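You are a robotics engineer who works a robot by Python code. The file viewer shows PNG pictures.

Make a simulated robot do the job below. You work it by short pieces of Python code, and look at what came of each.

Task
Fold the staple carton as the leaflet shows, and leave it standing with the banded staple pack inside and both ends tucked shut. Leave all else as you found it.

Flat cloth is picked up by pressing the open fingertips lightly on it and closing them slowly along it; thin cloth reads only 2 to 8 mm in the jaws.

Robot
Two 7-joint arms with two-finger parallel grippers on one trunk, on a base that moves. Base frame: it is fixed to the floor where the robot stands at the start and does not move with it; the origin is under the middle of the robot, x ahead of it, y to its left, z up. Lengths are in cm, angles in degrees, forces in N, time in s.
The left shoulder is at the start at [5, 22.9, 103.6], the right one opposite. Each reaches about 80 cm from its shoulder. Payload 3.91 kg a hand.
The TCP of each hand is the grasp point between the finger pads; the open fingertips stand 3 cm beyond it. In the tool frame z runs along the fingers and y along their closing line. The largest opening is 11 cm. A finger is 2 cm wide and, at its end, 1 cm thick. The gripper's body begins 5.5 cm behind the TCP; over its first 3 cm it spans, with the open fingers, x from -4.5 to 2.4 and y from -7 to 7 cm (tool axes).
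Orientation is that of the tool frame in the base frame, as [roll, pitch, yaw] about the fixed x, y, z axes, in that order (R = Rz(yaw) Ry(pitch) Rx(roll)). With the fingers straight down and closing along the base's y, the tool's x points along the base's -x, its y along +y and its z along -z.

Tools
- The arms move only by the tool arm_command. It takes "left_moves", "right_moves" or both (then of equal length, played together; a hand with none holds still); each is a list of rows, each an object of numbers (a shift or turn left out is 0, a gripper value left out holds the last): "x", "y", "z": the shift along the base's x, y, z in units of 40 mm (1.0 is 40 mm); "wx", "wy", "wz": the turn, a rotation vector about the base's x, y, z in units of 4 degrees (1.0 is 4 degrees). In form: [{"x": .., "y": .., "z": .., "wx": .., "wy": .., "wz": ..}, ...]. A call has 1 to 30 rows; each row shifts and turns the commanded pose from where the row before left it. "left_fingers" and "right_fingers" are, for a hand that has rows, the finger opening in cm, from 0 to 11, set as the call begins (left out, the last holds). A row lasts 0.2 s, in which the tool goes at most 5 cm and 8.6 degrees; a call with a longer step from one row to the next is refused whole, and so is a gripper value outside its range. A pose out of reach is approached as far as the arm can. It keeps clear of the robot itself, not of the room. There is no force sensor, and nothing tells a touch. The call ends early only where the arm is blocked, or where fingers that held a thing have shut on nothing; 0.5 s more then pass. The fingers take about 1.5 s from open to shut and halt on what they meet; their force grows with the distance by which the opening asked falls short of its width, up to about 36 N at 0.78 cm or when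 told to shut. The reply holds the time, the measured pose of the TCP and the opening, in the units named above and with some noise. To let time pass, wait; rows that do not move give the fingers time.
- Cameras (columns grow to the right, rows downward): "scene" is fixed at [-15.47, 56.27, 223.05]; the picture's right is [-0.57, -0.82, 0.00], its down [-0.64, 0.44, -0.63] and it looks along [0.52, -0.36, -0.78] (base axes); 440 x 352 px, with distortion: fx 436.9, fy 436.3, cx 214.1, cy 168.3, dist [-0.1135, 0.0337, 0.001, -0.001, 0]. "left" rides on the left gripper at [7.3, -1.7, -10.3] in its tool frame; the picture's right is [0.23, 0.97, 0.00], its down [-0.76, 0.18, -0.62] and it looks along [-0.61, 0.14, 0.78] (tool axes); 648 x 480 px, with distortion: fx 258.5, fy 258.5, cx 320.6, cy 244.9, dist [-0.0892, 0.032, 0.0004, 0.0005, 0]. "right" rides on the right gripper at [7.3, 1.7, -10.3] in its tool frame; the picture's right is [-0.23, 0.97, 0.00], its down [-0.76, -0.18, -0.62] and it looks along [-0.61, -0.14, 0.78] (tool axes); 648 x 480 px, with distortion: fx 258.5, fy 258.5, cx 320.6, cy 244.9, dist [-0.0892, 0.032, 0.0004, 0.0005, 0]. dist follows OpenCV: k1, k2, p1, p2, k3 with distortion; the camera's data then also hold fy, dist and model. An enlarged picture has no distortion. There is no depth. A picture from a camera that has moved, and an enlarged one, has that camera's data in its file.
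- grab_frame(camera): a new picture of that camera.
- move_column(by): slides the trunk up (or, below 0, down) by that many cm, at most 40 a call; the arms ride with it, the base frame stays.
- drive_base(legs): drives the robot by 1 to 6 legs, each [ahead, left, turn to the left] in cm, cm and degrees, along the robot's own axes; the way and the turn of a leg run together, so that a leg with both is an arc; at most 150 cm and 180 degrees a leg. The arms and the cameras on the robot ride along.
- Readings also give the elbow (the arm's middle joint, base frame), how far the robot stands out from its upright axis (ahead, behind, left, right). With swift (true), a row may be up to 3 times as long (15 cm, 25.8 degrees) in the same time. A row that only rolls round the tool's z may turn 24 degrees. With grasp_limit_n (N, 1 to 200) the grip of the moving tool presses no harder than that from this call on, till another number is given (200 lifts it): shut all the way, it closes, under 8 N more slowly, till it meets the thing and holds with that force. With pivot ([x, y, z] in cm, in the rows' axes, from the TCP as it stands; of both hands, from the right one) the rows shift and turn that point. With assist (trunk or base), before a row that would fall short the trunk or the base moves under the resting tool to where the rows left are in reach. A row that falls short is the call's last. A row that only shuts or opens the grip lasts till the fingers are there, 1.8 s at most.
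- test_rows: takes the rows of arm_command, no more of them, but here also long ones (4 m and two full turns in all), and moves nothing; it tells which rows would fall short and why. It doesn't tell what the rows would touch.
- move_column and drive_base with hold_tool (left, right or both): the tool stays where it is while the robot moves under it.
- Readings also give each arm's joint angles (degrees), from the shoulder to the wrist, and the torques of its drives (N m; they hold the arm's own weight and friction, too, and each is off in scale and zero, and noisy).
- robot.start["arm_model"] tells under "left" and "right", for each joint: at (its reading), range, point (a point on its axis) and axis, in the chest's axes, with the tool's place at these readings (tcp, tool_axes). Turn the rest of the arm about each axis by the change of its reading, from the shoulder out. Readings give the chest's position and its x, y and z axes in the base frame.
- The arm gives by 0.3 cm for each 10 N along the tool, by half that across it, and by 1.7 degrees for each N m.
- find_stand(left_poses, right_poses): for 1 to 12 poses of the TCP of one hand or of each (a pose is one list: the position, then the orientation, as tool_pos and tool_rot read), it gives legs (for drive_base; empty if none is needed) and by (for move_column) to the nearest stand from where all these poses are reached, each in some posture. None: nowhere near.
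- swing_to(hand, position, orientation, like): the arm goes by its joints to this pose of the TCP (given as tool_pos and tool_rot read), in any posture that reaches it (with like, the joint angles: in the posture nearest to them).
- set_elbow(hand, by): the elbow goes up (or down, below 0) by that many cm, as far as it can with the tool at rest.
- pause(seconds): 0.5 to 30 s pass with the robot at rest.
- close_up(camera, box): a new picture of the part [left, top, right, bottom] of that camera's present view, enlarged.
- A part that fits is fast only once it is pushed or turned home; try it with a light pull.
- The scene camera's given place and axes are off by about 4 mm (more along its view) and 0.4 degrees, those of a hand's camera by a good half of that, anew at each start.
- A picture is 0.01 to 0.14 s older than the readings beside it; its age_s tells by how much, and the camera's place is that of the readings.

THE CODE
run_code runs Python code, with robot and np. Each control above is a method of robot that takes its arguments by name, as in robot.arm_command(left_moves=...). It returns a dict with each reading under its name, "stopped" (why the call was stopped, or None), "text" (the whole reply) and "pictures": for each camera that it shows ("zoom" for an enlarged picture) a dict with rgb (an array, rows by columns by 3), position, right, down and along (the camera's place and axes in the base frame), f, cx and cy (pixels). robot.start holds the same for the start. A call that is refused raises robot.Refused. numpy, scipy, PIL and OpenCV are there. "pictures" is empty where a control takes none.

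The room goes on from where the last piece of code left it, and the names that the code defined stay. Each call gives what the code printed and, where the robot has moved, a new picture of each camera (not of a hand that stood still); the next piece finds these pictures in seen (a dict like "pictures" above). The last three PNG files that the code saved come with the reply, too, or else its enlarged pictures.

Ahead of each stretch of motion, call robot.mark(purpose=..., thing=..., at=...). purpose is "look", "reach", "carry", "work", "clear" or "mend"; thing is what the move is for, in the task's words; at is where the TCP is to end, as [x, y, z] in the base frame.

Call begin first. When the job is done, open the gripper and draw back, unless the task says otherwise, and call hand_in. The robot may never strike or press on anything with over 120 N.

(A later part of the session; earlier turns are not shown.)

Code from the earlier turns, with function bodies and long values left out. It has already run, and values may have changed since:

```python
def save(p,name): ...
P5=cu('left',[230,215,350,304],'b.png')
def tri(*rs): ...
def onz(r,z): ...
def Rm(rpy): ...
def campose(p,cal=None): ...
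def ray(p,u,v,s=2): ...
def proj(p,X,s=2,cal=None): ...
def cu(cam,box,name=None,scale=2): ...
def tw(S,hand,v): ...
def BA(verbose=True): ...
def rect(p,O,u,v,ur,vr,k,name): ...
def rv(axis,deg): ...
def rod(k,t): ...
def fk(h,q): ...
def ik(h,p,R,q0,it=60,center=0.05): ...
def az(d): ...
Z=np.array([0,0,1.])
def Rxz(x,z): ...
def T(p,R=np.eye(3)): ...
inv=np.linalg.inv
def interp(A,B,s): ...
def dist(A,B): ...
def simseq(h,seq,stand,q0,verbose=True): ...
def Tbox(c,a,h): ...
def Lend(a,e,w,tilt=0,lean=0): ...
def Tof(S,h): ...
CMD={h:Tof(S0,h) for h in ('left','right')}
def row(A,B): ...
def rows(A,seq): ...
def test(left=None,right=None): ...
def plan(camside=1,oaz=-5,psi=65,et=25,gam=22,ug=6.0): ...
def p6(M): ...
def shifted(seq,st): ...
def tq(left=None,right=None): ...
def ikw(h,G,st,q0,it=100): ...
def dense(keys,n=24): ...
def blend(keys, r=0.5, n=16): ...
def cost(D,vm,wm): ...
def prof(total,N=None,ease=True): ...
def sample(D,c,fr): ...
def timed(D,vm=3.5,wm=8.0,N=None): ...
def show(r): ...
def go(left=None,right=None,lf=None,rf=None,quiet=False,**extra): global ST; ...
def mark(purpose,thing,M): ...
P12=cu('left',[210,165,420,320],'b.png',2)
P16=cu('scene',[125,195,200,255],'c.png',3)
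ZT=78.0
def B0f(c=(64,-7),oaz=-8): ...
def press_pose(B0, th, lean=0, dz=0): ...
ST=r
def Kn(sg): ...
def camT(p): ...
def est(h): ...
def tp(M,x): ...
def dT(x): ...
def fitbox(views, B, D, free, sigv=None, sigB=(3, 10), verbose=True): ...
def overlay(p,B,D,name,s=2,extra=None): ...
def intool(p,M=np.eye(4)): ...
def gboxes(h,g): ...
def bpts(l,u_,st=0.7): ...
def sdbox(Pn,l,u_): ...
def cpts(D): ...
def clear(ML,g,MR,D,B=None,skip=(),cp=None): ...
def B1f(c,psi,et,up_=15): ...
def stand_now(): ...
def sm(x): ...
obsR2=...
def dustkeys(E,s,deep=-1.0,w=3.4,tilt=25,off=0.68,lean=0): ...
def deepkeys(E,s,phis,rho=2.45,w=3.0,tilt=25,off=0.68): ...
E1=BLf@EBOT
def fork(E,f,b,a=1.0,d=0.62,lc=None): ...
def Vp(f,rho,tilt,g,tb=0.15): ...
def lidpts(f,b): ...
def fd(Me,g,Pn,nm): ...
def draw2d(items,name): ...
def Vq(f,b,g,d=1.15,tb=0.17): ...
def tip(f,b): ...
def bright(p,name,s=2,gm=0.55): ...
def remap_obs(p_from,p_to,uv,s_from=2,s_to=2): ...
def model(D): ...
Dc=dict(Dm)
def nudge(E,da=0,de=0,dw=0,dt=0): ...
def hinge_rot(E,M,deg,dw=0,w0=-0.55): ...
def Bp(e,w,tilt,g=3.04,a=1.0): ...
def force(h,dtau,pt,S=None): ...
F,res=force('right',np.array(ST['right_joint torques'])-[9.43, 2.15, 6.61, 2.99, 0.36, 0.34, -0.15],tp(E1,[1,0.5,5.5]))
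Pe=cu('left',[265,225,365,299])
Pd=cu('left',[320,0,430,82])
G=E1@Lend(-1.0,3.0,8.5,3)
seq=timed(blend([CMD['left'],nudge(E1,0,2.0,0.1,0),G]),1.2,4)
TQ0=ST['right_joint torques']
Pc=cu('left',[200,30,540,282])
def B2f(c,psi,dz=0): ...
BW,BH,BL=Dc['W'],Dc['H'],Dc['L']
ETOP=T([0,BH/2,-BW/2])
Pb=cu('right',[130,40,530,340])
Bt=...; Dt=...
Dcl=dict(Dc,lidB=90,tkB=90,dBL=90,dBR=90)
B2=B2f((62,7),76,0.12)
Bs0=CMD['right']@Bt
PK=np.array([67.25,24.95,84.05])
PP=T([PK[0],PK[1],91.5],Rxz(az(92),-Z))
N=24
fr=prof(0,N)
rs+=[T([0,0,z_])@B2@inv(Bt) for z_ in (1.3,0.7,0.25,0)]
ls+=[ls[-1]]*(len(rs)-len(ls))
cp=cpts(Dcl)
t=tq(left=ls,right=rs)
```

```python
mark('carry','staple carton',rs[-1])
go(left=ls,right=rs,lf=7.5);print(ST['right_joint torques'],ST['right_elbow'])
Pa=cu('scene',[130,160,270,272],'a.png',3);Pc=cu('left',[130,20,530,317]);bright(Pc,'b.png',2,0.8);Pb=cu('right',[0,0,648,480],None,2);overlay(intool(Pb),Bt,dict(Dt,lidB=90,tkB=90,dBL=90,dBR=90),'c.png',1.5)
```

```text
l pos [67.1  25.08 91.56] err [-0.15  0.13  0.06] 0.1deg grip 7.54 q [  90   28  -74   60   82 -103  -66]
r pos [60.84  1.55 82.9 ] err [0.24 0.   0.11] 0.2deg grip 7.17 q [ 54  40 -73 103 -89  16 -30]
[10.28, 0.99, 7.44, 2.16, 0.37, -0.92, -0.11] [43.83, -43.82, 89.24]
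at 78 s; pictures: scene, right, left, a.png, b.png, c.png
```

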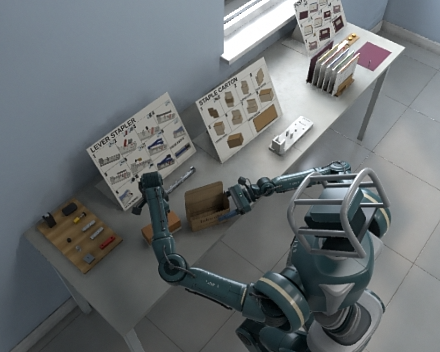

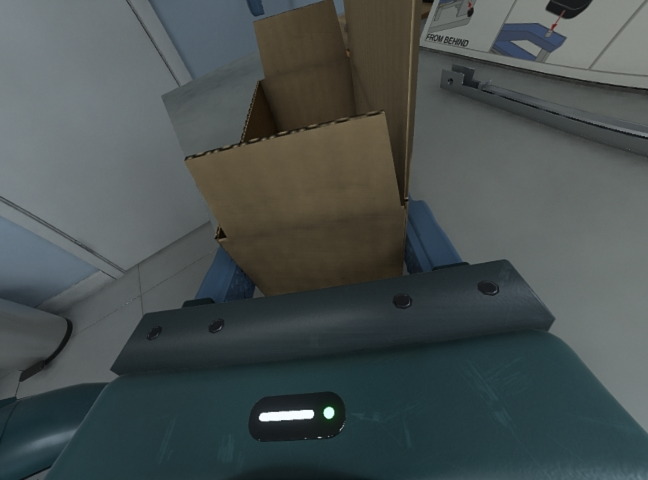

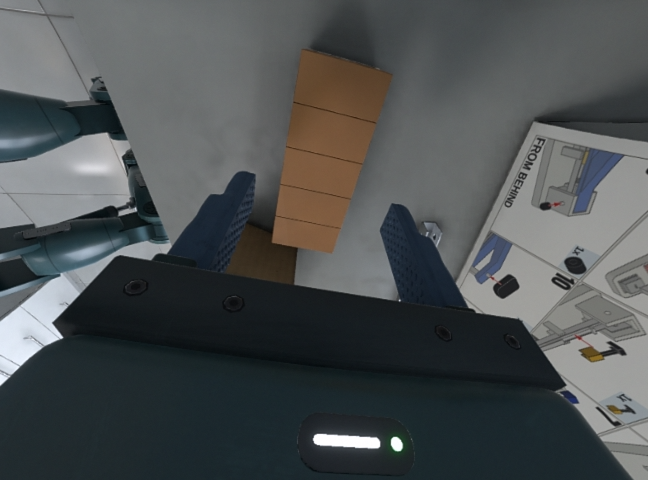

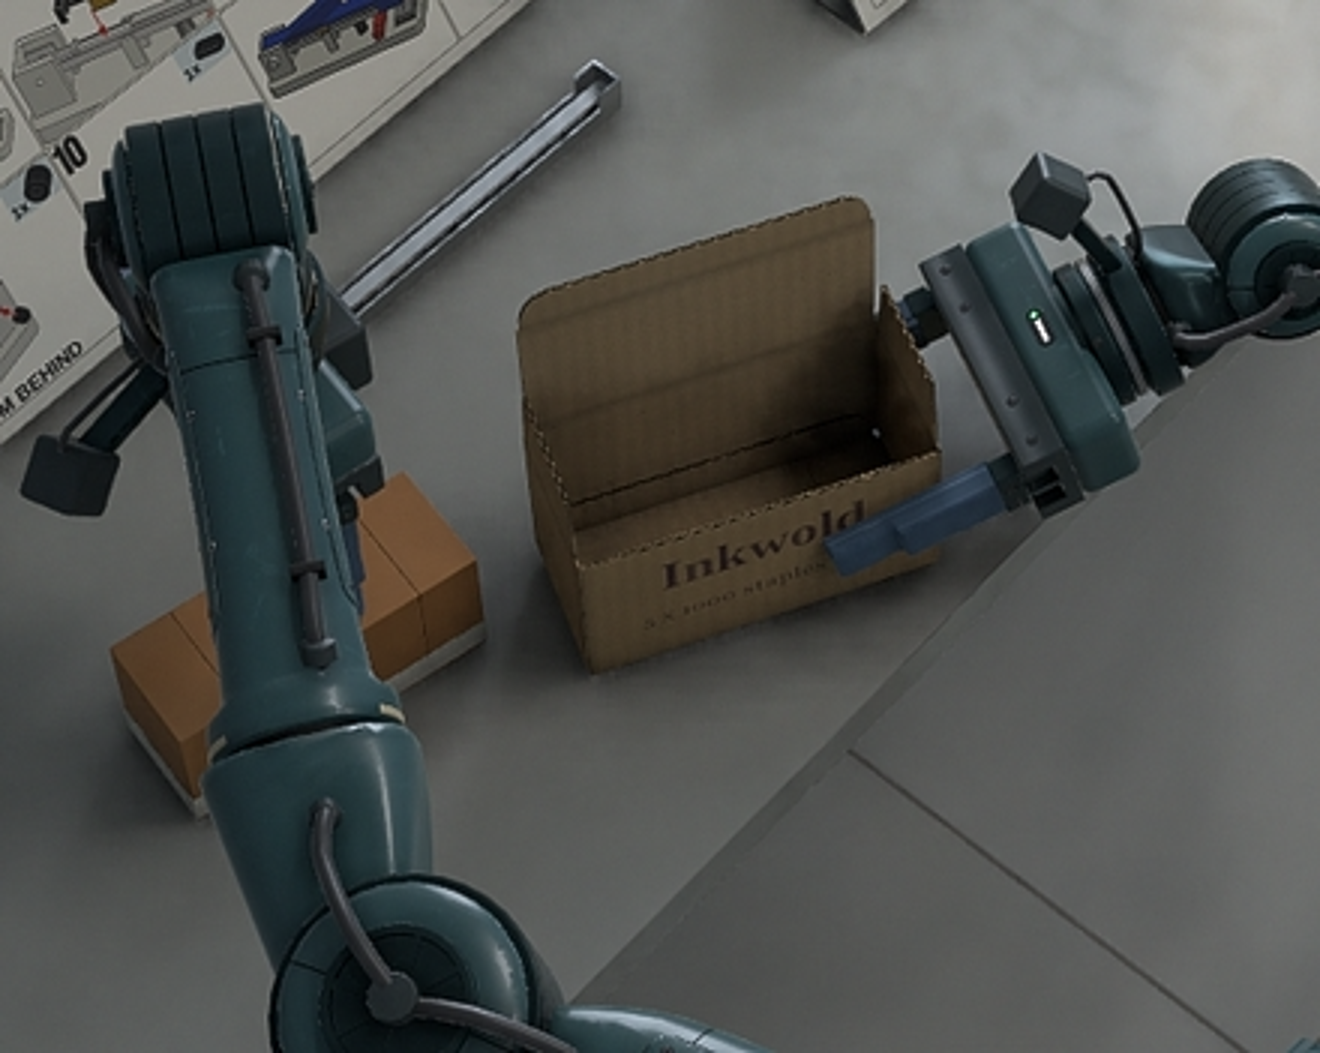

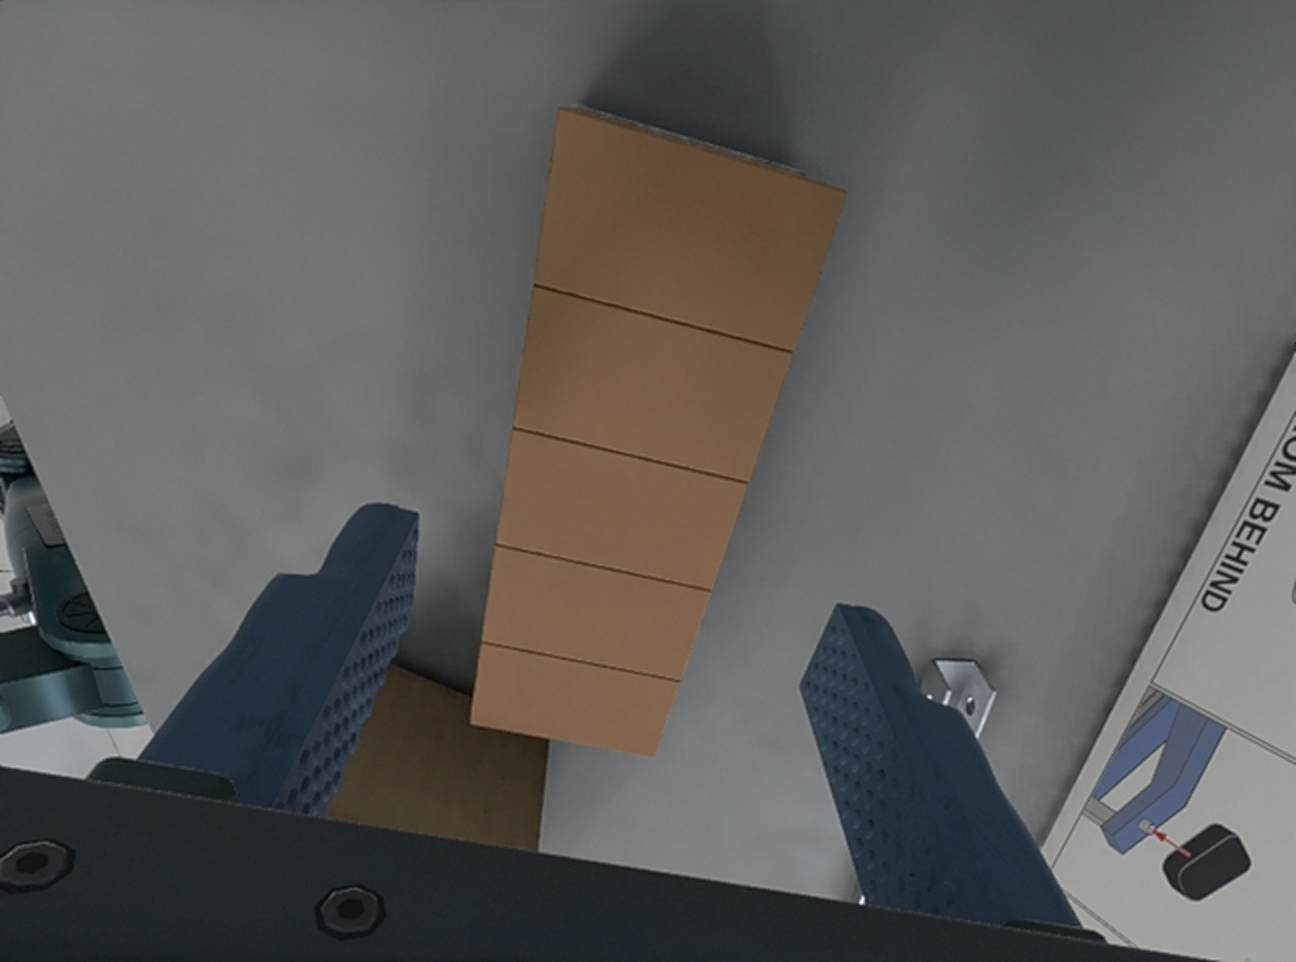

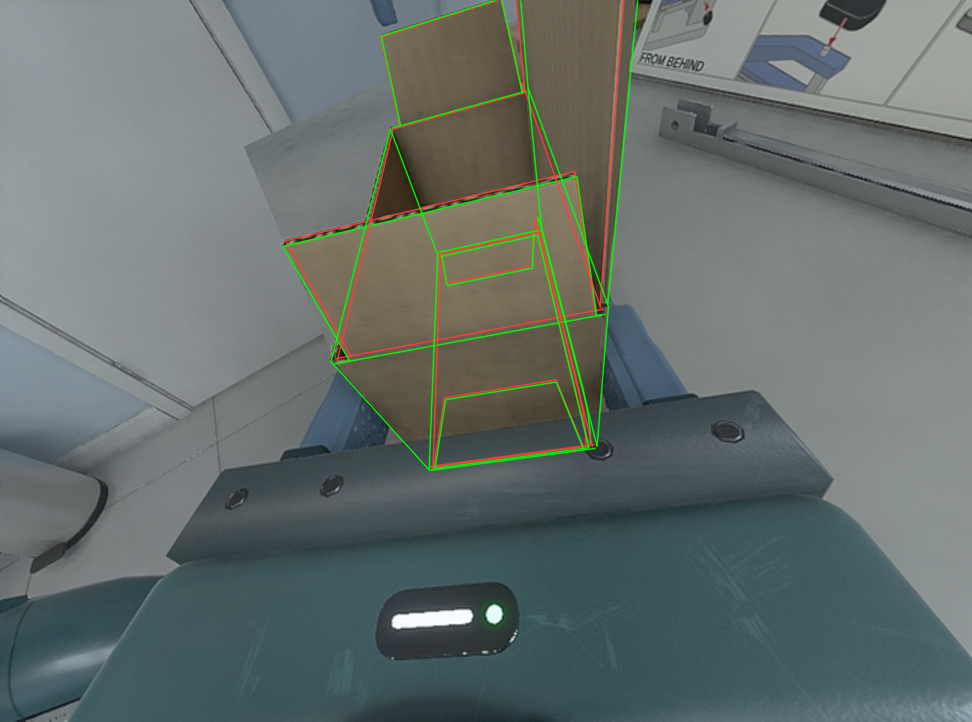

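```python
q=intool(Pc,CMD['left'])
print(tri(ray(Pc,560,111),ray(P5,1053,688)),tri(ray(Pc,471,724),ray(P5,158,561)),tri(ray(Pc,583,104),ray(P5,1049,433)))
print(tri(ray(q,560,111),ray(P5,1053,688)),tri(ray(q,471,724),ray(P5,158,561)))
cs=[onz(ray(P16,*a,3),84.0) for a in ((421,775),(288,601),(971,434),(835,268))]
print('scene len',np.linalg.norm(cs[0]-cs[2]),np.linalg.norm(cs[1]-cs[3]),np.linalg.norm(cs[0]-cs[1]),np.linalg.norm(cs[2]-cs[3]))
for z_ in (83.8,84.0,84.2):
    c=[onz(ray(q,*a),z_) for a in ((560,111),(847,192),(471,724),(654,757))]
    d=(c[0]-c[2]+c[1]-c[3])/2
    print(z_,np.mean(c,0),'len',np.linalg.norm(d),'w',np.linalg.norm(c[0]-c[1]),np.linalg.norm(c[2]-c[3]),'az',np.degrees(np.arctan2(d[1],d[0])))
obsS={'TLtwo':(582,567),'BLhwo':(594,673),'TRtwo':(941,453),'BRhwo':(939,560),'TRd0o':(886,286),'TRd1o':(936,378),('TLk3o','TRk3o'):(700,240)}
Bw,Dw,Bs=fitbox([(q,2,{'BLsho':(394,664),('BLtwo','TLhwo'):(540,848)}),(Pa,3,obsS)],CMD['right']@Bt,Dt,dict(lidT=2),sigv=[(0.15,0.2),(0.3,0.3)],sigB=(0.2,0.3))
```

```text
(array([64.15, 31.79, 84.03]), [0.03, 0.03]) (array([64.67, 17.86, 84.06]), [0.06, 0.06]) (array([64.28, 31.92, 77.63]), [0.02, 0.02])
(array([64.21, 31.75, 83.99]), [0.08, 0.08]) (array([64.7 , 17.84, 84.05]), [0.09, 0.09])
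scene len 13.942547817770729 14.014718347343 5.338940499394914 5.379918629175682
83.8 [67.19 24.71 83.8 ] len 14.183353709180677 w 5.466563849895945 5.422502070210143 az 92.00990741810413
84.0 [67.17 24.79 84.  ] len 14.024557157374202 w 5.40536030753264 5.361791842673802 az 92.00990741810412
84.2 [67.15 24.87 84.2 ] len 13.865760605567726 w 5.344156765169351 5.301081615137447 az 92.0099074181041
cost 24.1 dB [ 0.15 -0.06 -0.37 -0.04 -0.11  0.06] +- [0.15 0.18 0.17 0.28 0.26 0.26]
{'lidT': (-1.24, 0.76)}
views [[ 0.14 -0.06 -0.2   0.12 -0.07 -0.01]
 [-0.2   0.08  0.06 -0.33  0.05  0.07]]
bad [(0, 'BLsho', array([-15.3,  -1.1])), (0, ('BLtwo', 'TLhwo'), array([4.8])), (1, 'TRd1o', array([-0.9,  6. ]))]
at 78 s; pictures: none, as the robot has not moved
```

```python
B2w=Bs[0]
G=T([67.17,24.8,86.17],Rxz(az(92),-Z))
mark('reach','banded staple pack',G)
go(left=timed(dense([CMD['left'],G]),1.5),quiet=True)
go(left=[G],lf=0,grasp_limit_n=30);print(ST['left_joint torques'])
Pc=cu('left',[130,0,550,311]);bright(Pc,'b.png',2,0.8)
```

```text
l pos [67.19 25.03 86.32] err [0.02 0.23 0.15] 0.2deg grip 5.47 q [ 84  29 -75  62  80 -98 -66]
r pos [60.83  1.55 82.93] err [0.23 0.   0.14] 0.2deg grip 7.17 q [ 54  40 -73 103 -89  16 -30]
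[15.8, -0.59, 5.44, 0.04, 0.08, 0.56, 0.22]
at 80 s; pictures: scene, left, b.png
```

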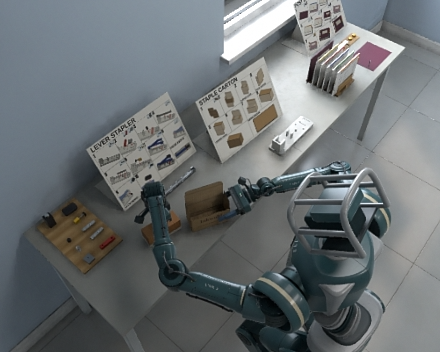

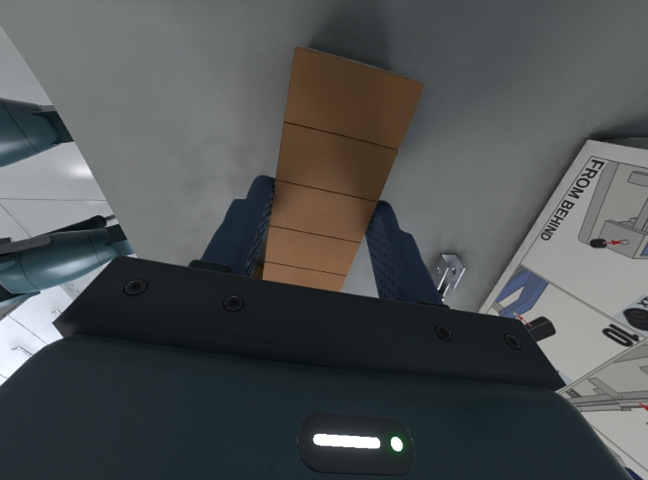

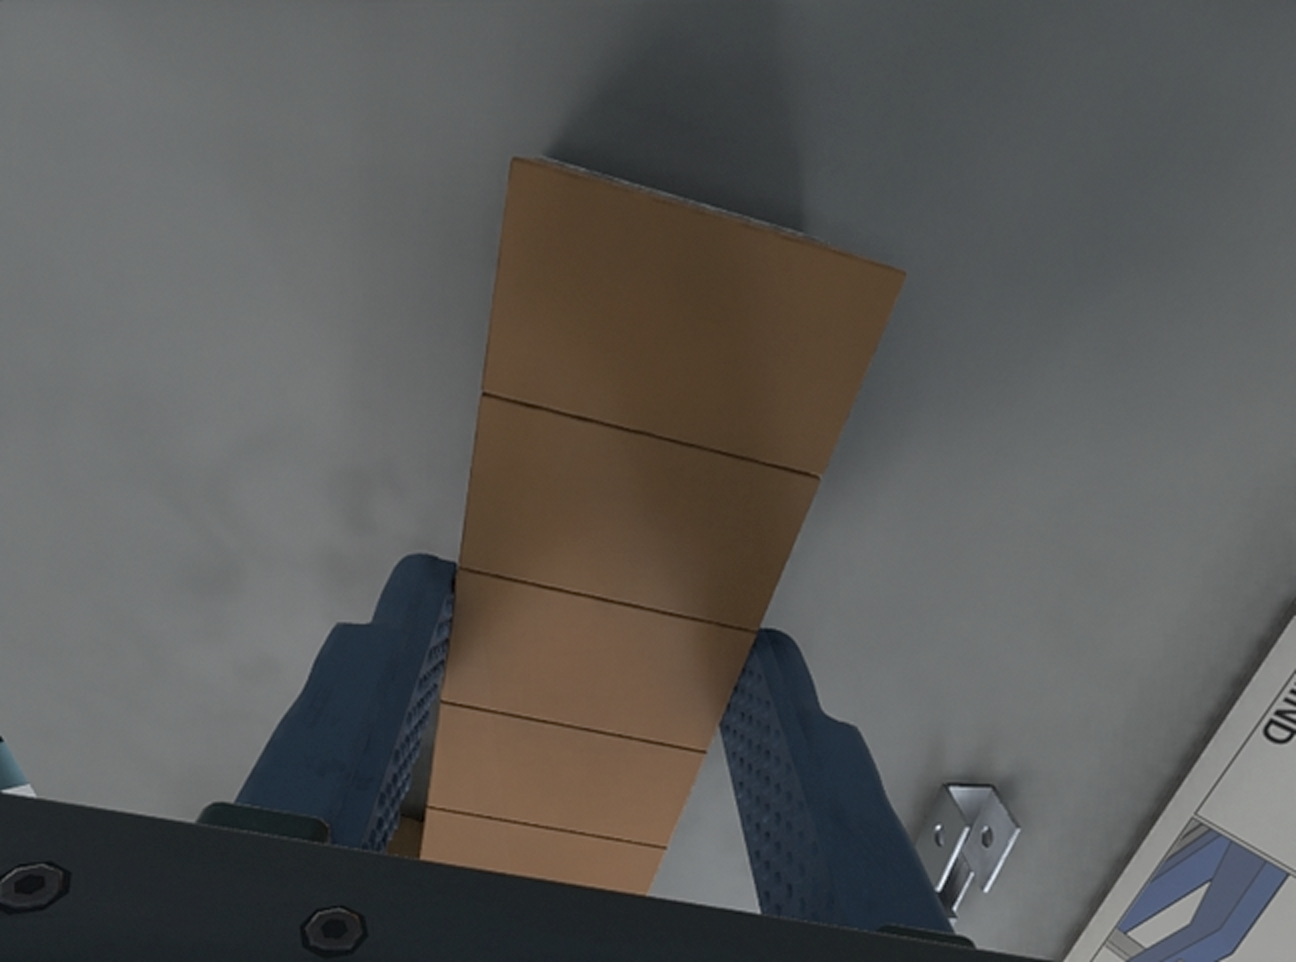

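```python
q2=intool(Pc,CMD['left'])
for a_,b_ in (((560,111),(513,160)),((847,192),(906,273)),((496,545),(441,701)),((712,591),(707,753)),((482,643),(428,807)),((681,682),(667,849))):
    print(tri(ray(q,*a_),ray(q2,*b_)))
qt=intool(Pc)
for z_ in (2.1,2.3,2.5):
    c=[onz(ray(qt,*a),z_) for a in ((513,160),(906,273),(428,807),(667,849))]
    print(z_,np.round(c,2).tolist(),'w',np.linalg.norm(c[0]-c[1]),np.linalg.norm(c[2]-c[3]),'len',np.linalg.norm(c[0]+c[1]-c[2]-c[3])/2*1.25)
```

```text
(array([64.34, 31.66, 85.98]), [0.05, 0.05])
(array([69.52, 31.86, 84.44]), [0.06, 0.06])
(array([64.54, 23.74, 84.99]), [0.01, 0.01])
(array([69.65, 23.89, 84.96]), [0.04, 0.04])
(array([64.64, 20.99, 84.85]), [0.01, 0.01])
(array([69.77, 21.17, 84.88]), [0.04, 0.04])
2.1 [[6.89, -2.74, 2.1], [6.92, 2.73, 2.1], [-4.45, -2.73, 2.1], [-4.5, 2.73, 2.1]] w 5.471815829309802 5.458007920503018 len 14.22471068585426
2.3 [[6.89, -2.76, 2.3], [6.92, 2.8, 2.3], [-4.64, -2.74, 2.3], [-4.69, 2.81, 2.3]] w 5.561052863394852 5.547019768494955 len 14.456694186746988
2.5 [[6.89, -2.77, 2.5], [6.92, 2.88, 2.5], [-4.83, -2.76, 2.5], [-4.87, 2.88, 2.5]] w 5.6502898974799 5.636031616486891 len 14.688677687639718
at 80 s; pictures: none, as the robot has not moved
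```

```python
E2=B2w@ETOP
E2=T(E2[:3,3],(B2@ETOP)[:3,:3])
Ov=E2@Lend(-0.2,4.1+5.1,3.8,0)
k1=E2@Lend(-18.0,4.6+5.1,4.0,0);k1[:3,:3]=interp(CMD['left'],Ov,0.7)[:3,:3]
seq=timed(blend([CMD['left'],k1,Ov],[(0.3,0.3)]),1.7,3)
pk=bpts(np.array([-7.3,-2.75,2.1]),np.array([6.9,2.75,8.1]));cpa=np.vstack(list(cp.values()))
print([round(float(sdbox(tp(inv(M)@B2w,cpa),np.array([-7.3,-2.75,2.1]),np.array([6.9,2.75,8.1])).min()),1) for M in seq],tq(left=seq))
mark('carry','banded staple pack',E2@Lend(-0.2,0.1,3.8,0))
go(left=seq);print(ST['left_joint torques'])
Pa=cu('scene',[160,160,260,240],'a.png',2);Pc=cu('left',[130,0,550,311]);bright(Pc,'b.png',2,0.7);Pb=cu('right',[100,0,540,326]);bright(Pb,'c.png',2,0.7)
```

```text
[3.3, 3.2, 3.1, 3.0, 2.9, 2.9, 2.3, 1.2, 0.6, 0.7, 0.7, 0.7, 0.8, 0.8, 0.8, 0.9, 0.8, 0.9] every row is in reach
l pos [62.25  6.83 98.24] err [ 0.03 -0.02 -0.08] 0.3deg grip 5.44 q [ 101   15  -82   72   97 -104  -54]
r pos [60.87  1.55 82.89] err [0.27 0.   0.1 ] 0.4deg grip 7.17 q [ 54  40 -73 104 -89  16 -30]
[16.49, 0.63, 6.9, -1.37, 0.1, 0.12, 0.24]
at 84 s; pictures: scene, left, a.png, b.png, c.png
```

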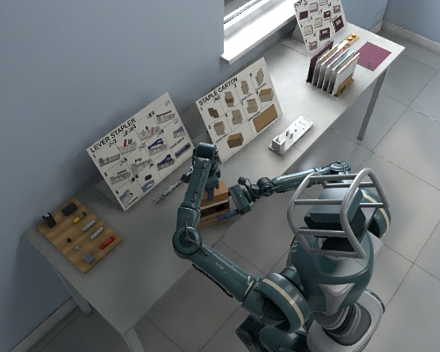

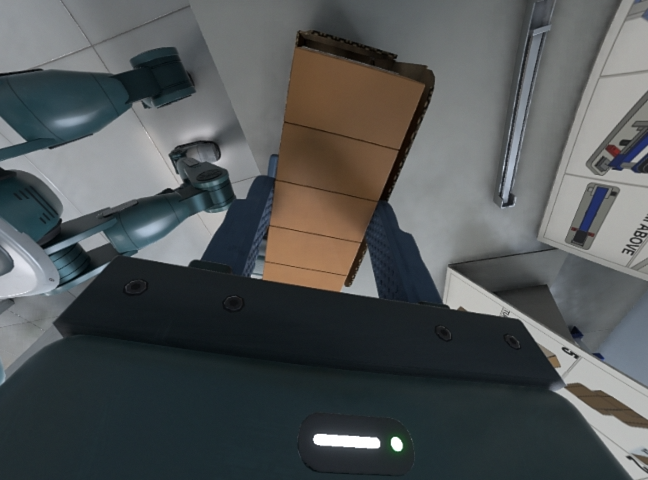

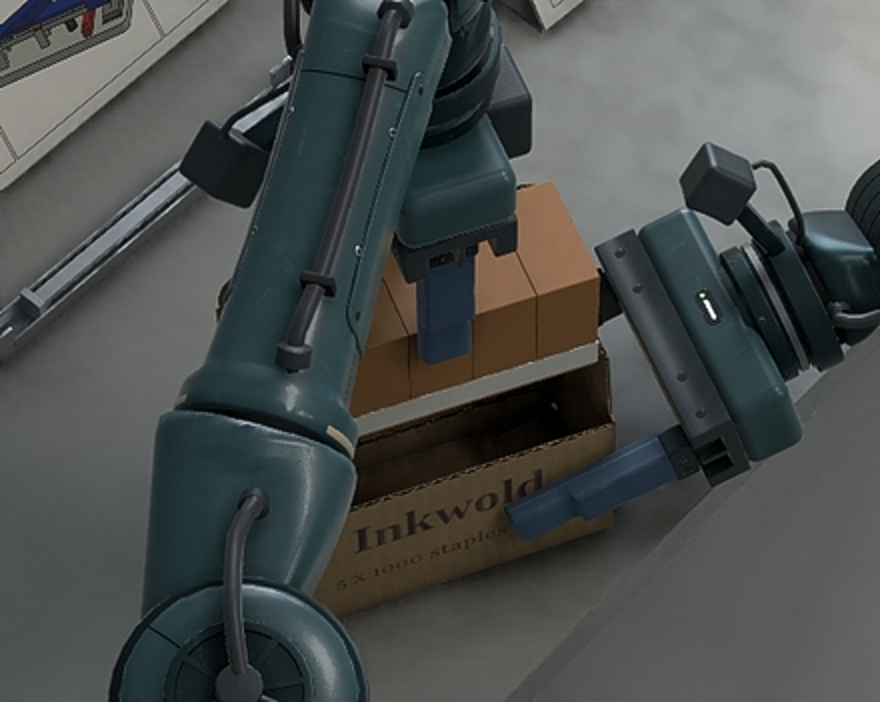

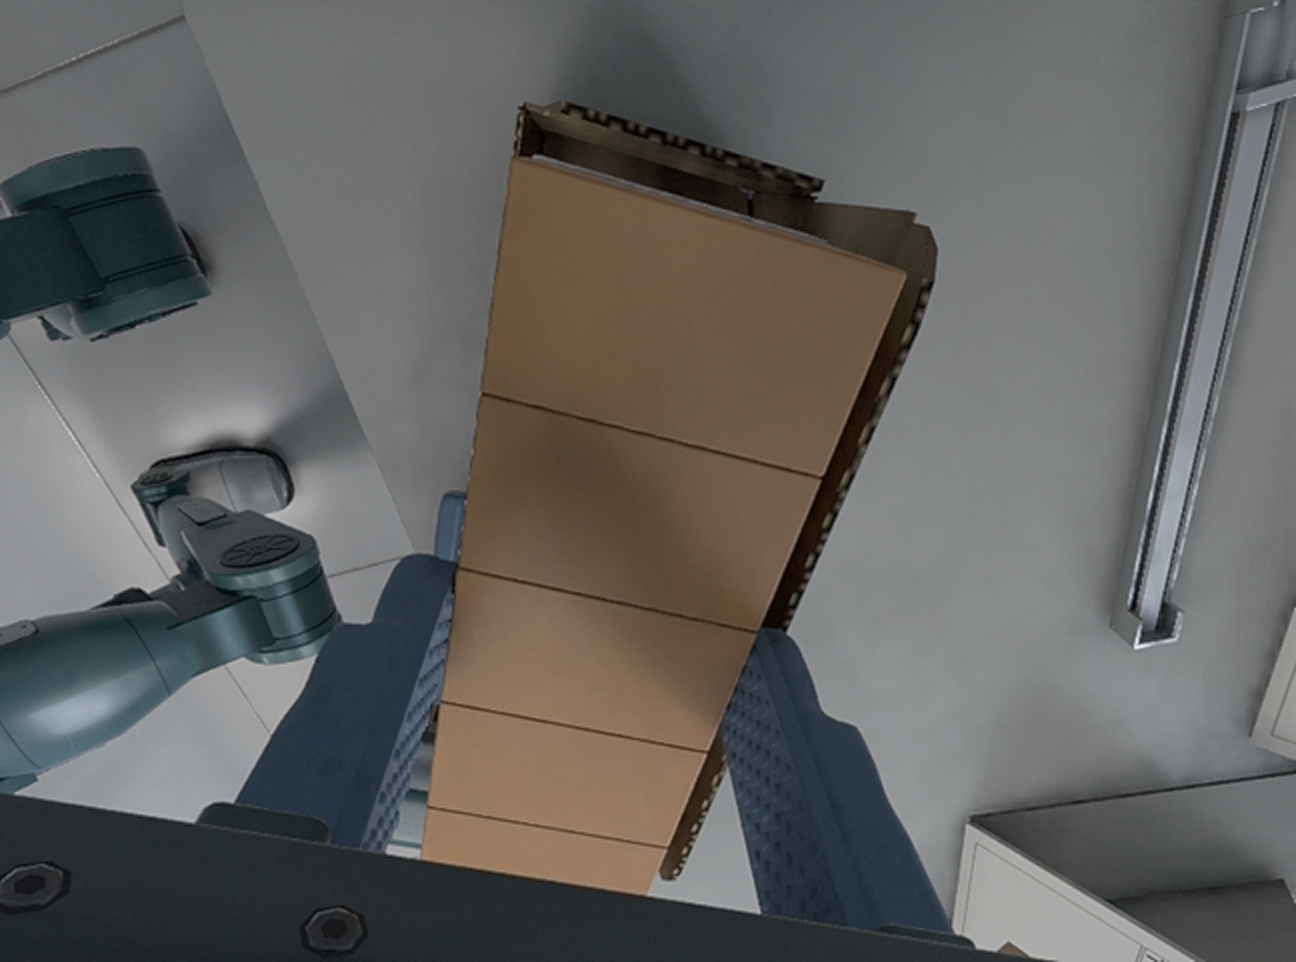

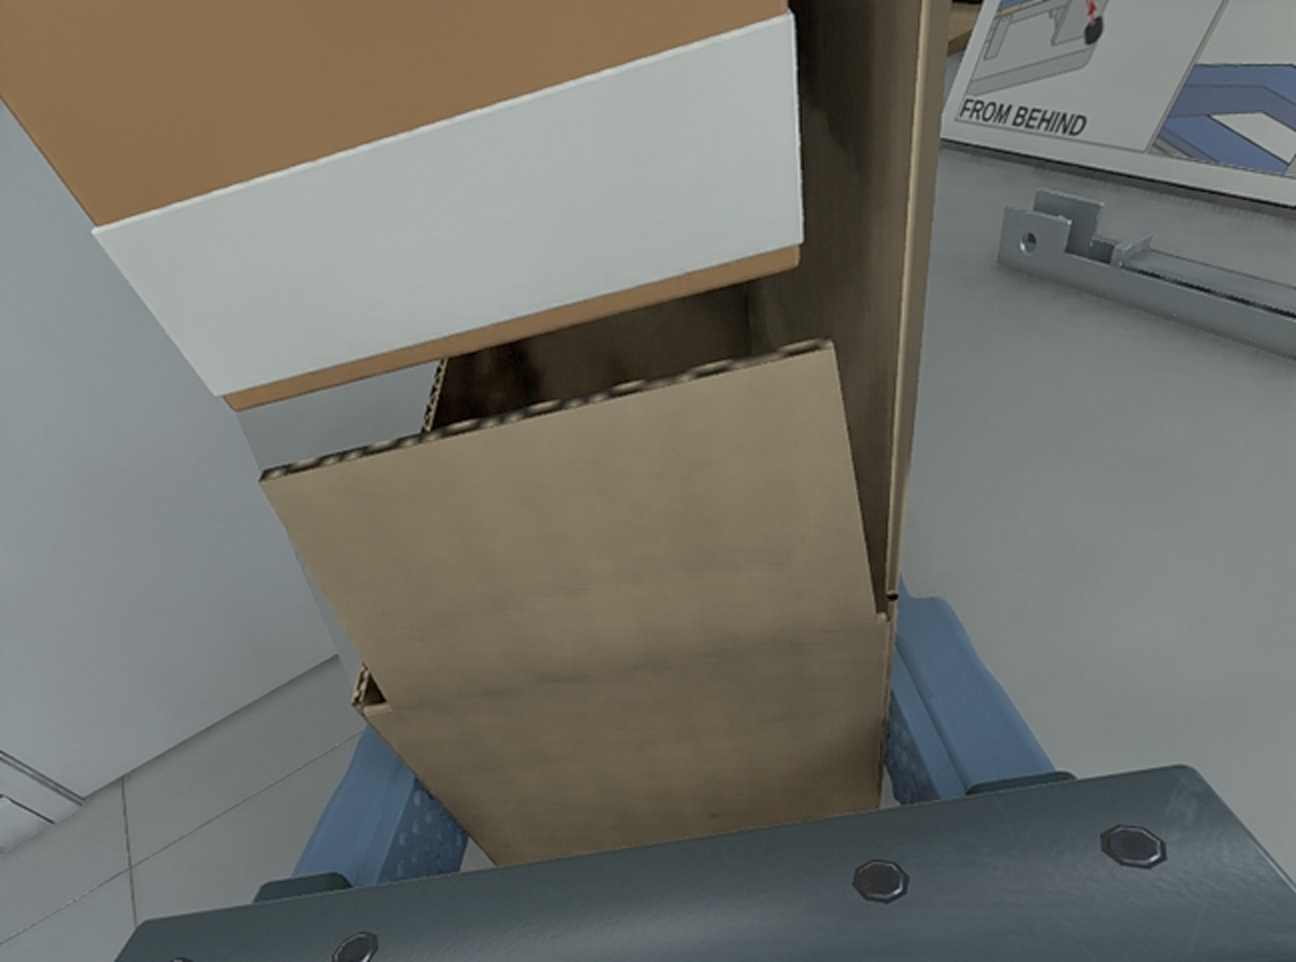

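```python
q=intool(Pc,CMD['left'])
obsL={'TLtwo':(517,109),'TLd1o':(560,100),'TLd0o':(825,181),'TLd0i':(821,191),'TLl1i':(915,211),('TLk3o','TRk3o'):(933,287),('TLtwo','TRtwo'):(466,492)}
obsL=list(obsL.items())+[(('TLk3o','TRk3o'),(680,872)),(('TLtwo','TRtwo'),(434,712))]
Bw,Dw,Bs=fitbox([(q,2,obsL)],B2w,Dt,dict(lidT=1,dTL=0.7,lc=0.05,tk=0.05),sigv=[(0.01,0.01)],sigB=(0.25,0.3))
Ei=inv(Bs[0]@ETOP)
def onplane(r,Ei,axis,val):
    o=tp(Ei,r[0]);d=Ei[:3,:3]@r[1];return o+d*(val-o[axis])/d[axis]
print('tips',Ei@CMD['left']@T([0,0,3]))
print('band left end',onplane(ray(q,533,154),Ei,1,4.3),onplane(ray(q,828,241),Ei,1,4.3))
qr=intool(Pb);Er=inv(Bt@ETOP)
for a_ in (6.9,7.1,7.3):
    c=[onplane(ray(qr,*uv),Er,0,a_) for uv in ((236,411),(798,266))];print(a_,c,'w',abs(c[0][2]-c[1][2]))
```

```text
cost 10.9 dB [-0.28  0.32  0.36  0.04  0.09  0.34] +- [0.05 0.12 0.04 0.28 0.16 0.28]
{'lidT': (-1.18, 0.42), 'dTL': (-0.91, 0.45), 'lc': (6.76, 0.05), 'tk': (1.91, 0.05)}
views [[-0.  0.  0.  0.  0.  0.]]
bad [(0, 'TLl1i', array([-5.8, -0.7]))]
tips [[-1.   -0.   -0.01  0.18]
 [ 0.01 -0.   -1.    8.88]
 [ 0.   -1.    0.    3.42]
 [ 0.    0.    0.    1.  ]]
band left end [-6.86  4.3   6.28] [-6.88  4.3   0.43]
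6.9 [array([6.9 , 3.58, 6.28]), array([6.9 , 3.6 , 0.79])] w 5.495733643760128
7.1 [array([7.1 , 3.67, 6.15]), array([7.1 , 3.68, 0.82])] w 5.336119668643626
7.3 [array([7.3 , 3.75, 6.02]), array([7.3 , 3.77, 0.85])] w 5.176505693527124
at 84 s; pictures: none, as the robot has not moved
```

```python
qt=intool(P12)
for nm,uv,x in (('tip',(425,125),0.8),('below step',(382,247),0.8),('step',(324,247),0.8),('mid',(280,385),0.8),('mid2',(250,440),0.8),('base',(183,626),0.8),('carr low',(140,633),1.1),('carr',(121,672),1.1)):
    p=onplane(ray(qt,*uv),np.eye(4),0,x);print(nm,'thick %.2f'%(-p[1]-1.525),'above tip %.2f'%(3-p[2]))
```

```text
tip thick 1.10 above tip 0.45
below step thick 1.14 above tip 2.64
step thick 1.55 above tip 2.81
mid thick 1.51 above tip 4.64
mid2 thick 1.56 above tip 5.27
base thick 1.55 above tip 6.97
carr low thick 1.68 above tip 7.37
carr thick 1.69 above tip 7.65
at 84 s; pictures: none, as the robot has not moved
```

```python
E2=Bs[0]@ETOP;E2=T(E2[:3,3],(B2@ETOP)[:3,:3])
def PkP(a,eb,w,t): return E2@Lend(a,eb,w,t)@T([0,0,-5.1])
print(inv(E2)@CMD['left']@T([0,0,8.1]))
a0=(inv(E2)@CMD['left'])[0,3]-0.09
keys=[CMD['left'],PkP(a0,3.3,3.75,3),PkP(a0,1.8,3.72,5.5),PkP(a0,0.2,3.72,5.5),PkP(a0,-2.0,3.72,0)]
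seq=timed(blend(keys),0.7,1.8);print(len(seq))
mark('carry','banded staple pack',PkP(a0,-4.9,3.8,0))
go(left=seq);print(ST['left_joint torques'],ST['right_joint torques'])
Pa=cu('scene',[160,160,260,240],'a.png',2);Pc=cu('left',[130,0,550,311]);bright(Pc,'b.png',1.5,0.7);Pb=cu('right',[100,0,540,326]);bright(Pb,'c.png',1.5,0.7)
```

```text
[[-1.   -0.    0.    0.11]
 [ 0.    0.   -1.    3.78]
 [-0.   -1.    0.    3.44]
 [ 0.    0.    0.    1.  ]]
11
l pos [61.84  6.98 92.72] err [-0.13 -0.02  0.18] 0.2deg grip 5.44 q [ 96  17 -84  78  94 -99 -52]
r pos [60.88  1.54 82.88] err [ 0.28 -0.01  0.09] 0.3deg grip 7.17 q [ 54  40 -73 103 -89  16 -30]
[16.52, 0.2, 7.32, -1.46, -0.05, 0.17, 0.17] [11.24, 1.39, 7.25, 2.52, 0.28, -0.84, -0.09]
at 87 s; pictures: scene, left, a.png, b.png, c.png
```

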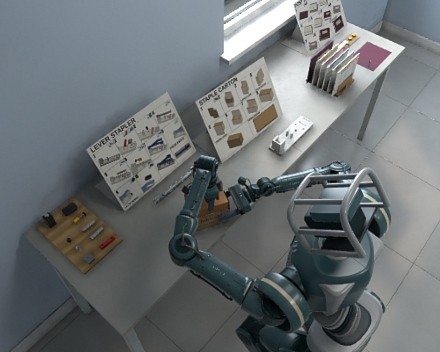

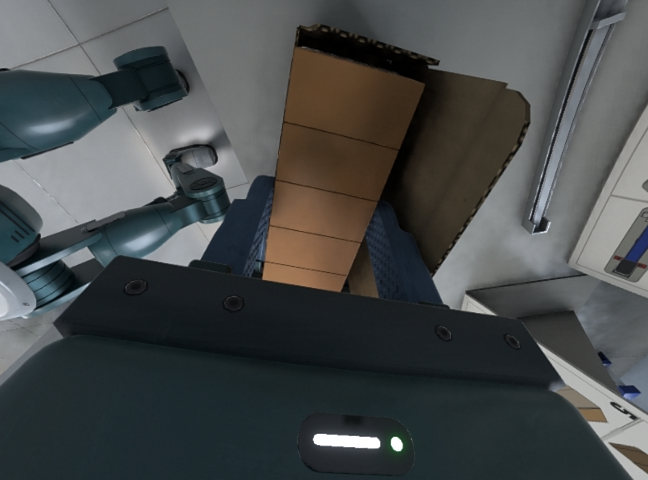

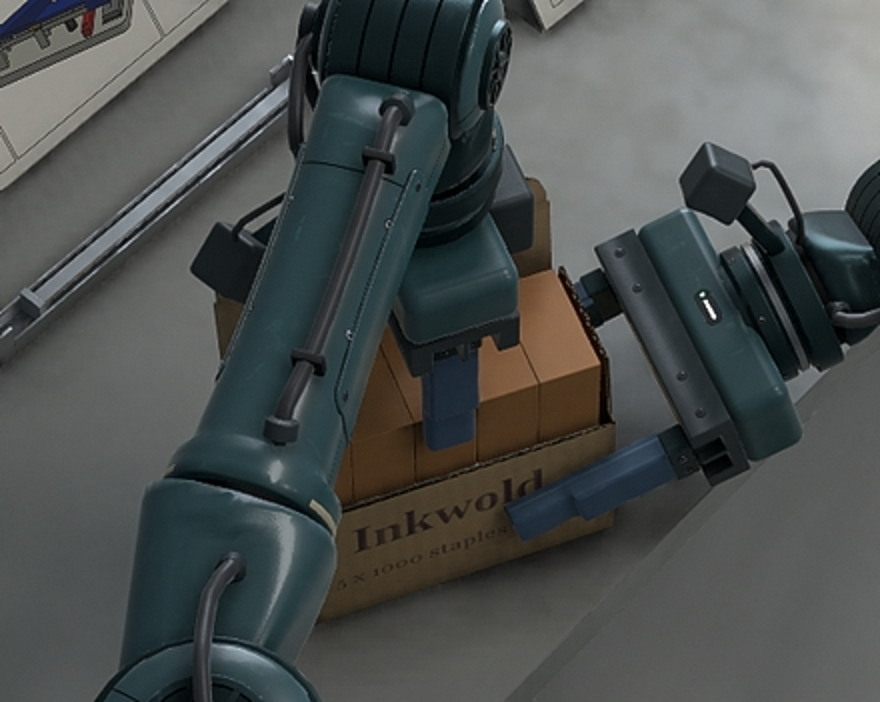

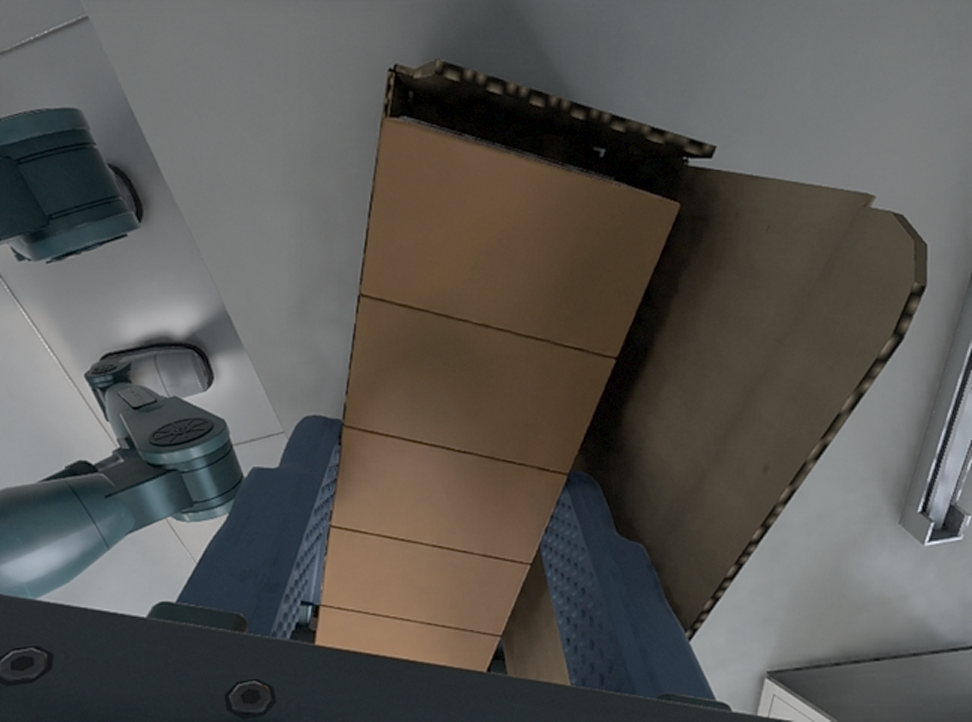

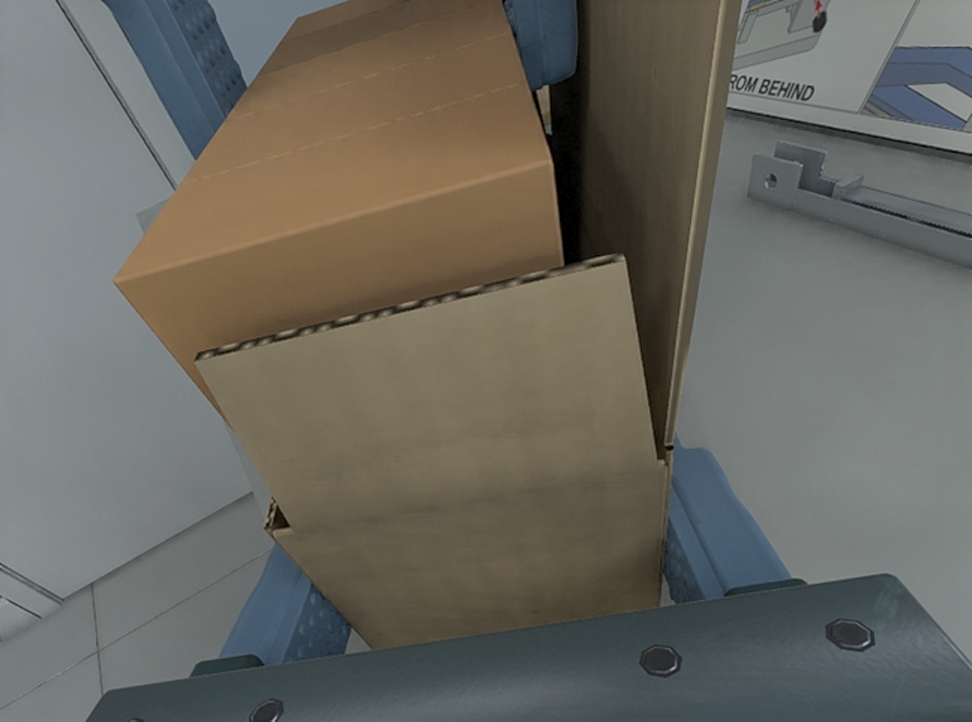

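```python
qr=intool(Pb)
c=[onplane(ray(qr,*uv,1.5),Er,0,6.98) for uv in ((114,279),(554,160))];print(c,abs(c[0][2]-c[1][2]))
etip=(c[0][1]+c[1][1])/2-0.95;wc=(c[0][2]+c[1][2])/2;print(etip,wc)
G=nudge(E2,0,0.05-etip,3.82-wc,0)
go(left=timed(dense([CMD['left'],G]),0.6));print(ST['left_joint torques'],ST['right_joint torques'])
Pa=cu('scene',[160,160,260,240],'a.png',2);Pc=cu('left',[130,0,648,384]);bright(Pc,'b.png',1.5,0.7);Pb=cu('right',[100,0,540,326]);bright(Pb,'c.png',1.5,0.7)
```

```text
[array([6.98, 4.13, 6.72]), array([6.98, 4.14, 1.25])] 5.463155283157423
3.181662754652602 3.9845424221473964
l pos [62.21  7.06 89.5 ] err [0.08 0.1  0.09] 0.2deg grip 5.44 q [ 93  18 -86  78  92 -96 -52]
r pos [60.98  1.46 82.84] err [ 0.38 -0.09  0.05] 0.3deg grip 7.17 q [ 54  41 -73 104 -89  15 -30]
[15.35, 0.28, 6.94, -0.79, 0.05, 0.39, 0.15] [12.16, 0.29, 7.94, 3.89, 0.24, -1.12, -0.22]
at 89 s; pictures: scene, left, a.png, b.png, c.png
```

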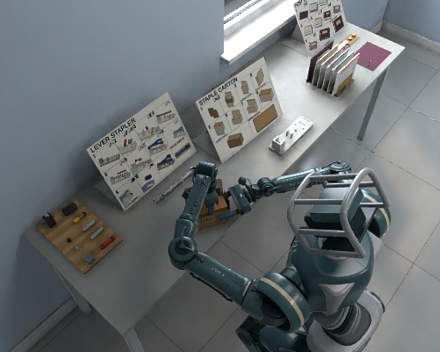

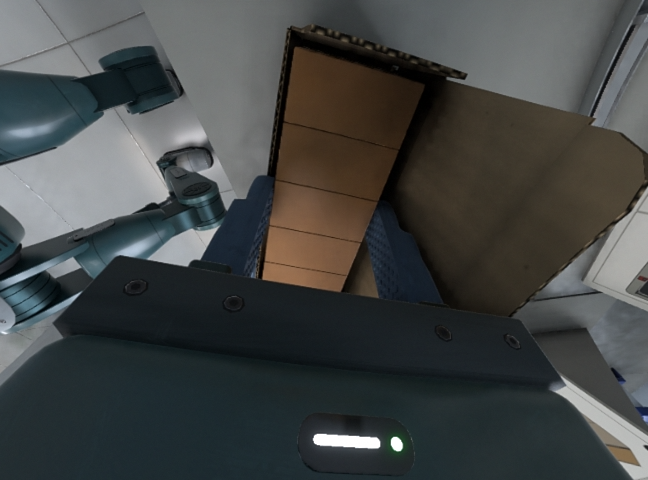

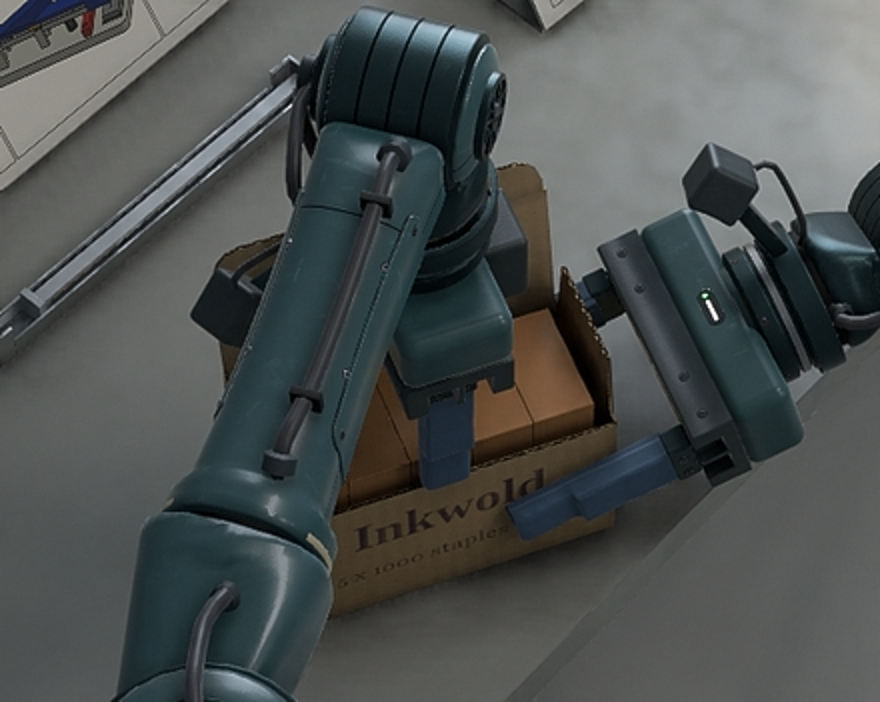

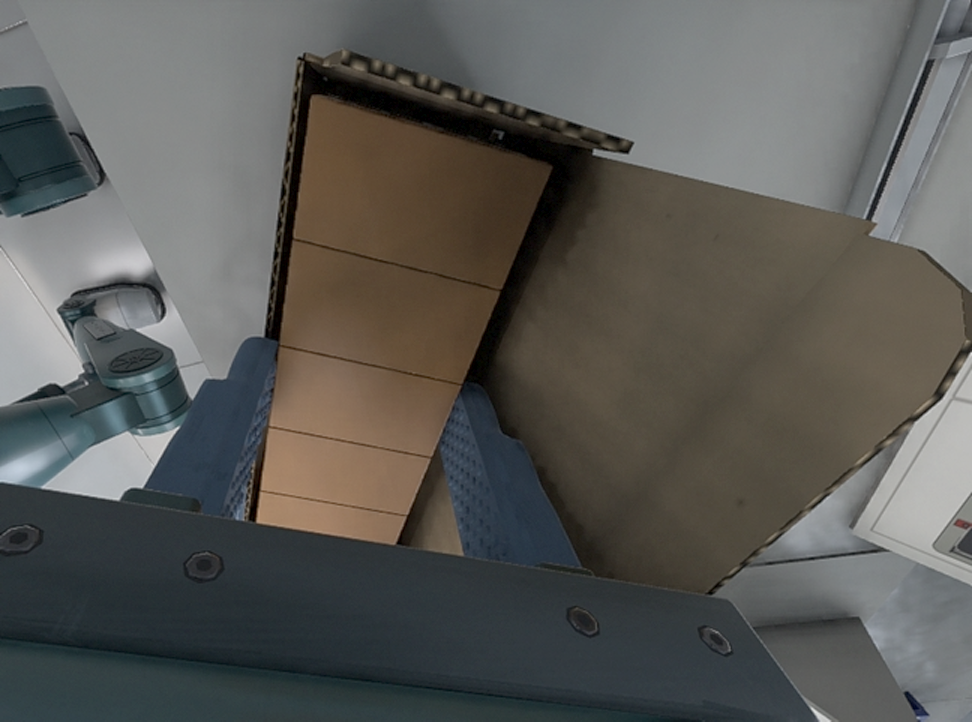

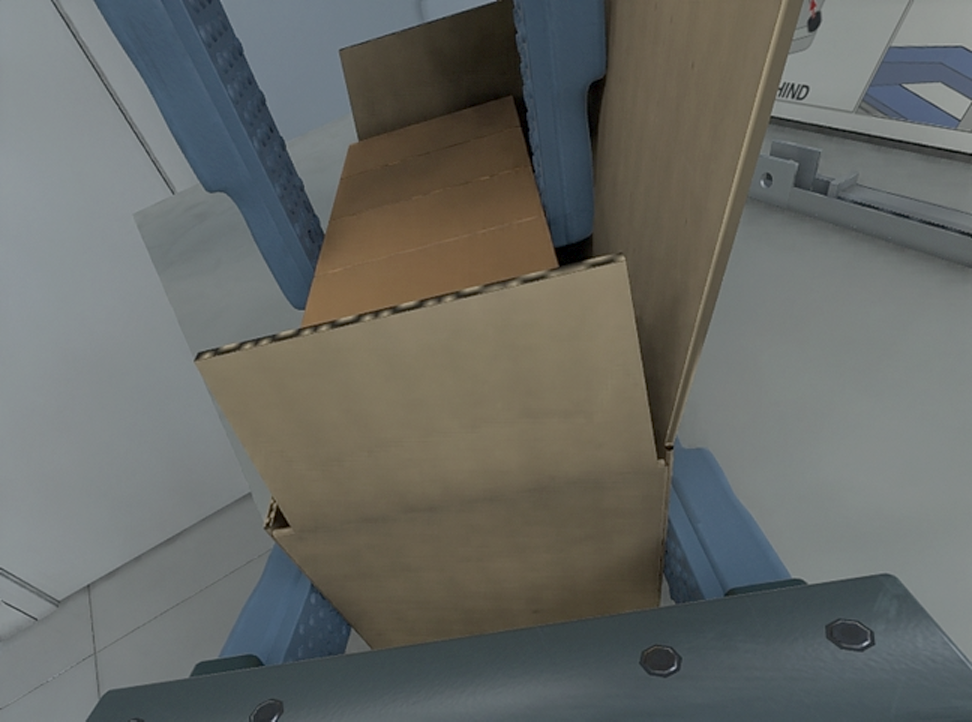

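```python
qt=intool(Pc)
obsL=[('TLtwo',(297,60)),('TLtwi',(305,62)),('TLd1o',(343,48)),('TLd0o',(635,141)),('TLd0i',(629,154)),('TLl1i',(875,224)),(('TLtwo','TRtwo'),(265,337)),(('TLtwi','TRtwi'),(272,338)),(('TLtwi','TRtwi'),(251,520)),(('TLk3i','TRk3i'),(708,592))]
Bw,Dw,Bs=fitbox([(intool(Pc,CMD['left']),1.5,obsL)],E2@inv(ETOP),dict(Dt,lidT=-10),dict(lidT=5,dTL=0.7,lc=0.05,tk=0.05,tkT=2),sigv=[(0.01,0.01)],sigB=(0.25,0.3))
Me=inv(Bs[0]@ETOP)@CMD['left'];print(tp(Me,[[6.9,-2.74,2.1],[-7.1,-2.74,2.1],[6.9,-2.74,8.1],[0,0,3]]),'front wall inner',BW-0.09)
```

```text
cost 3.9 dB [ 0.21 -0.12 -0.22 -0.06 -0.1  -0.06] +- [0.03 0.06 0.03 0.28 0.16 0.22]
{'lidT': (-11.74, 0.95), 'dTL': (-1.48, 0.36), 'lc': (6.75, 0.05), 'tk': (1.94, 0.04), 'tkT': (0.16, 1.82)}
views [[ 0. -0. -0. -0. -0. -0.]]
bad []
[[-7.09  0.97  6.53]
 [ 6.9   0.99  6.51]
 [-7.09 -5.03  6.52]
 [-0.2   0.08  3.78]] front wall inner 6.880275767556375
at 89 s; pictures: none, as the robot has not moved
```

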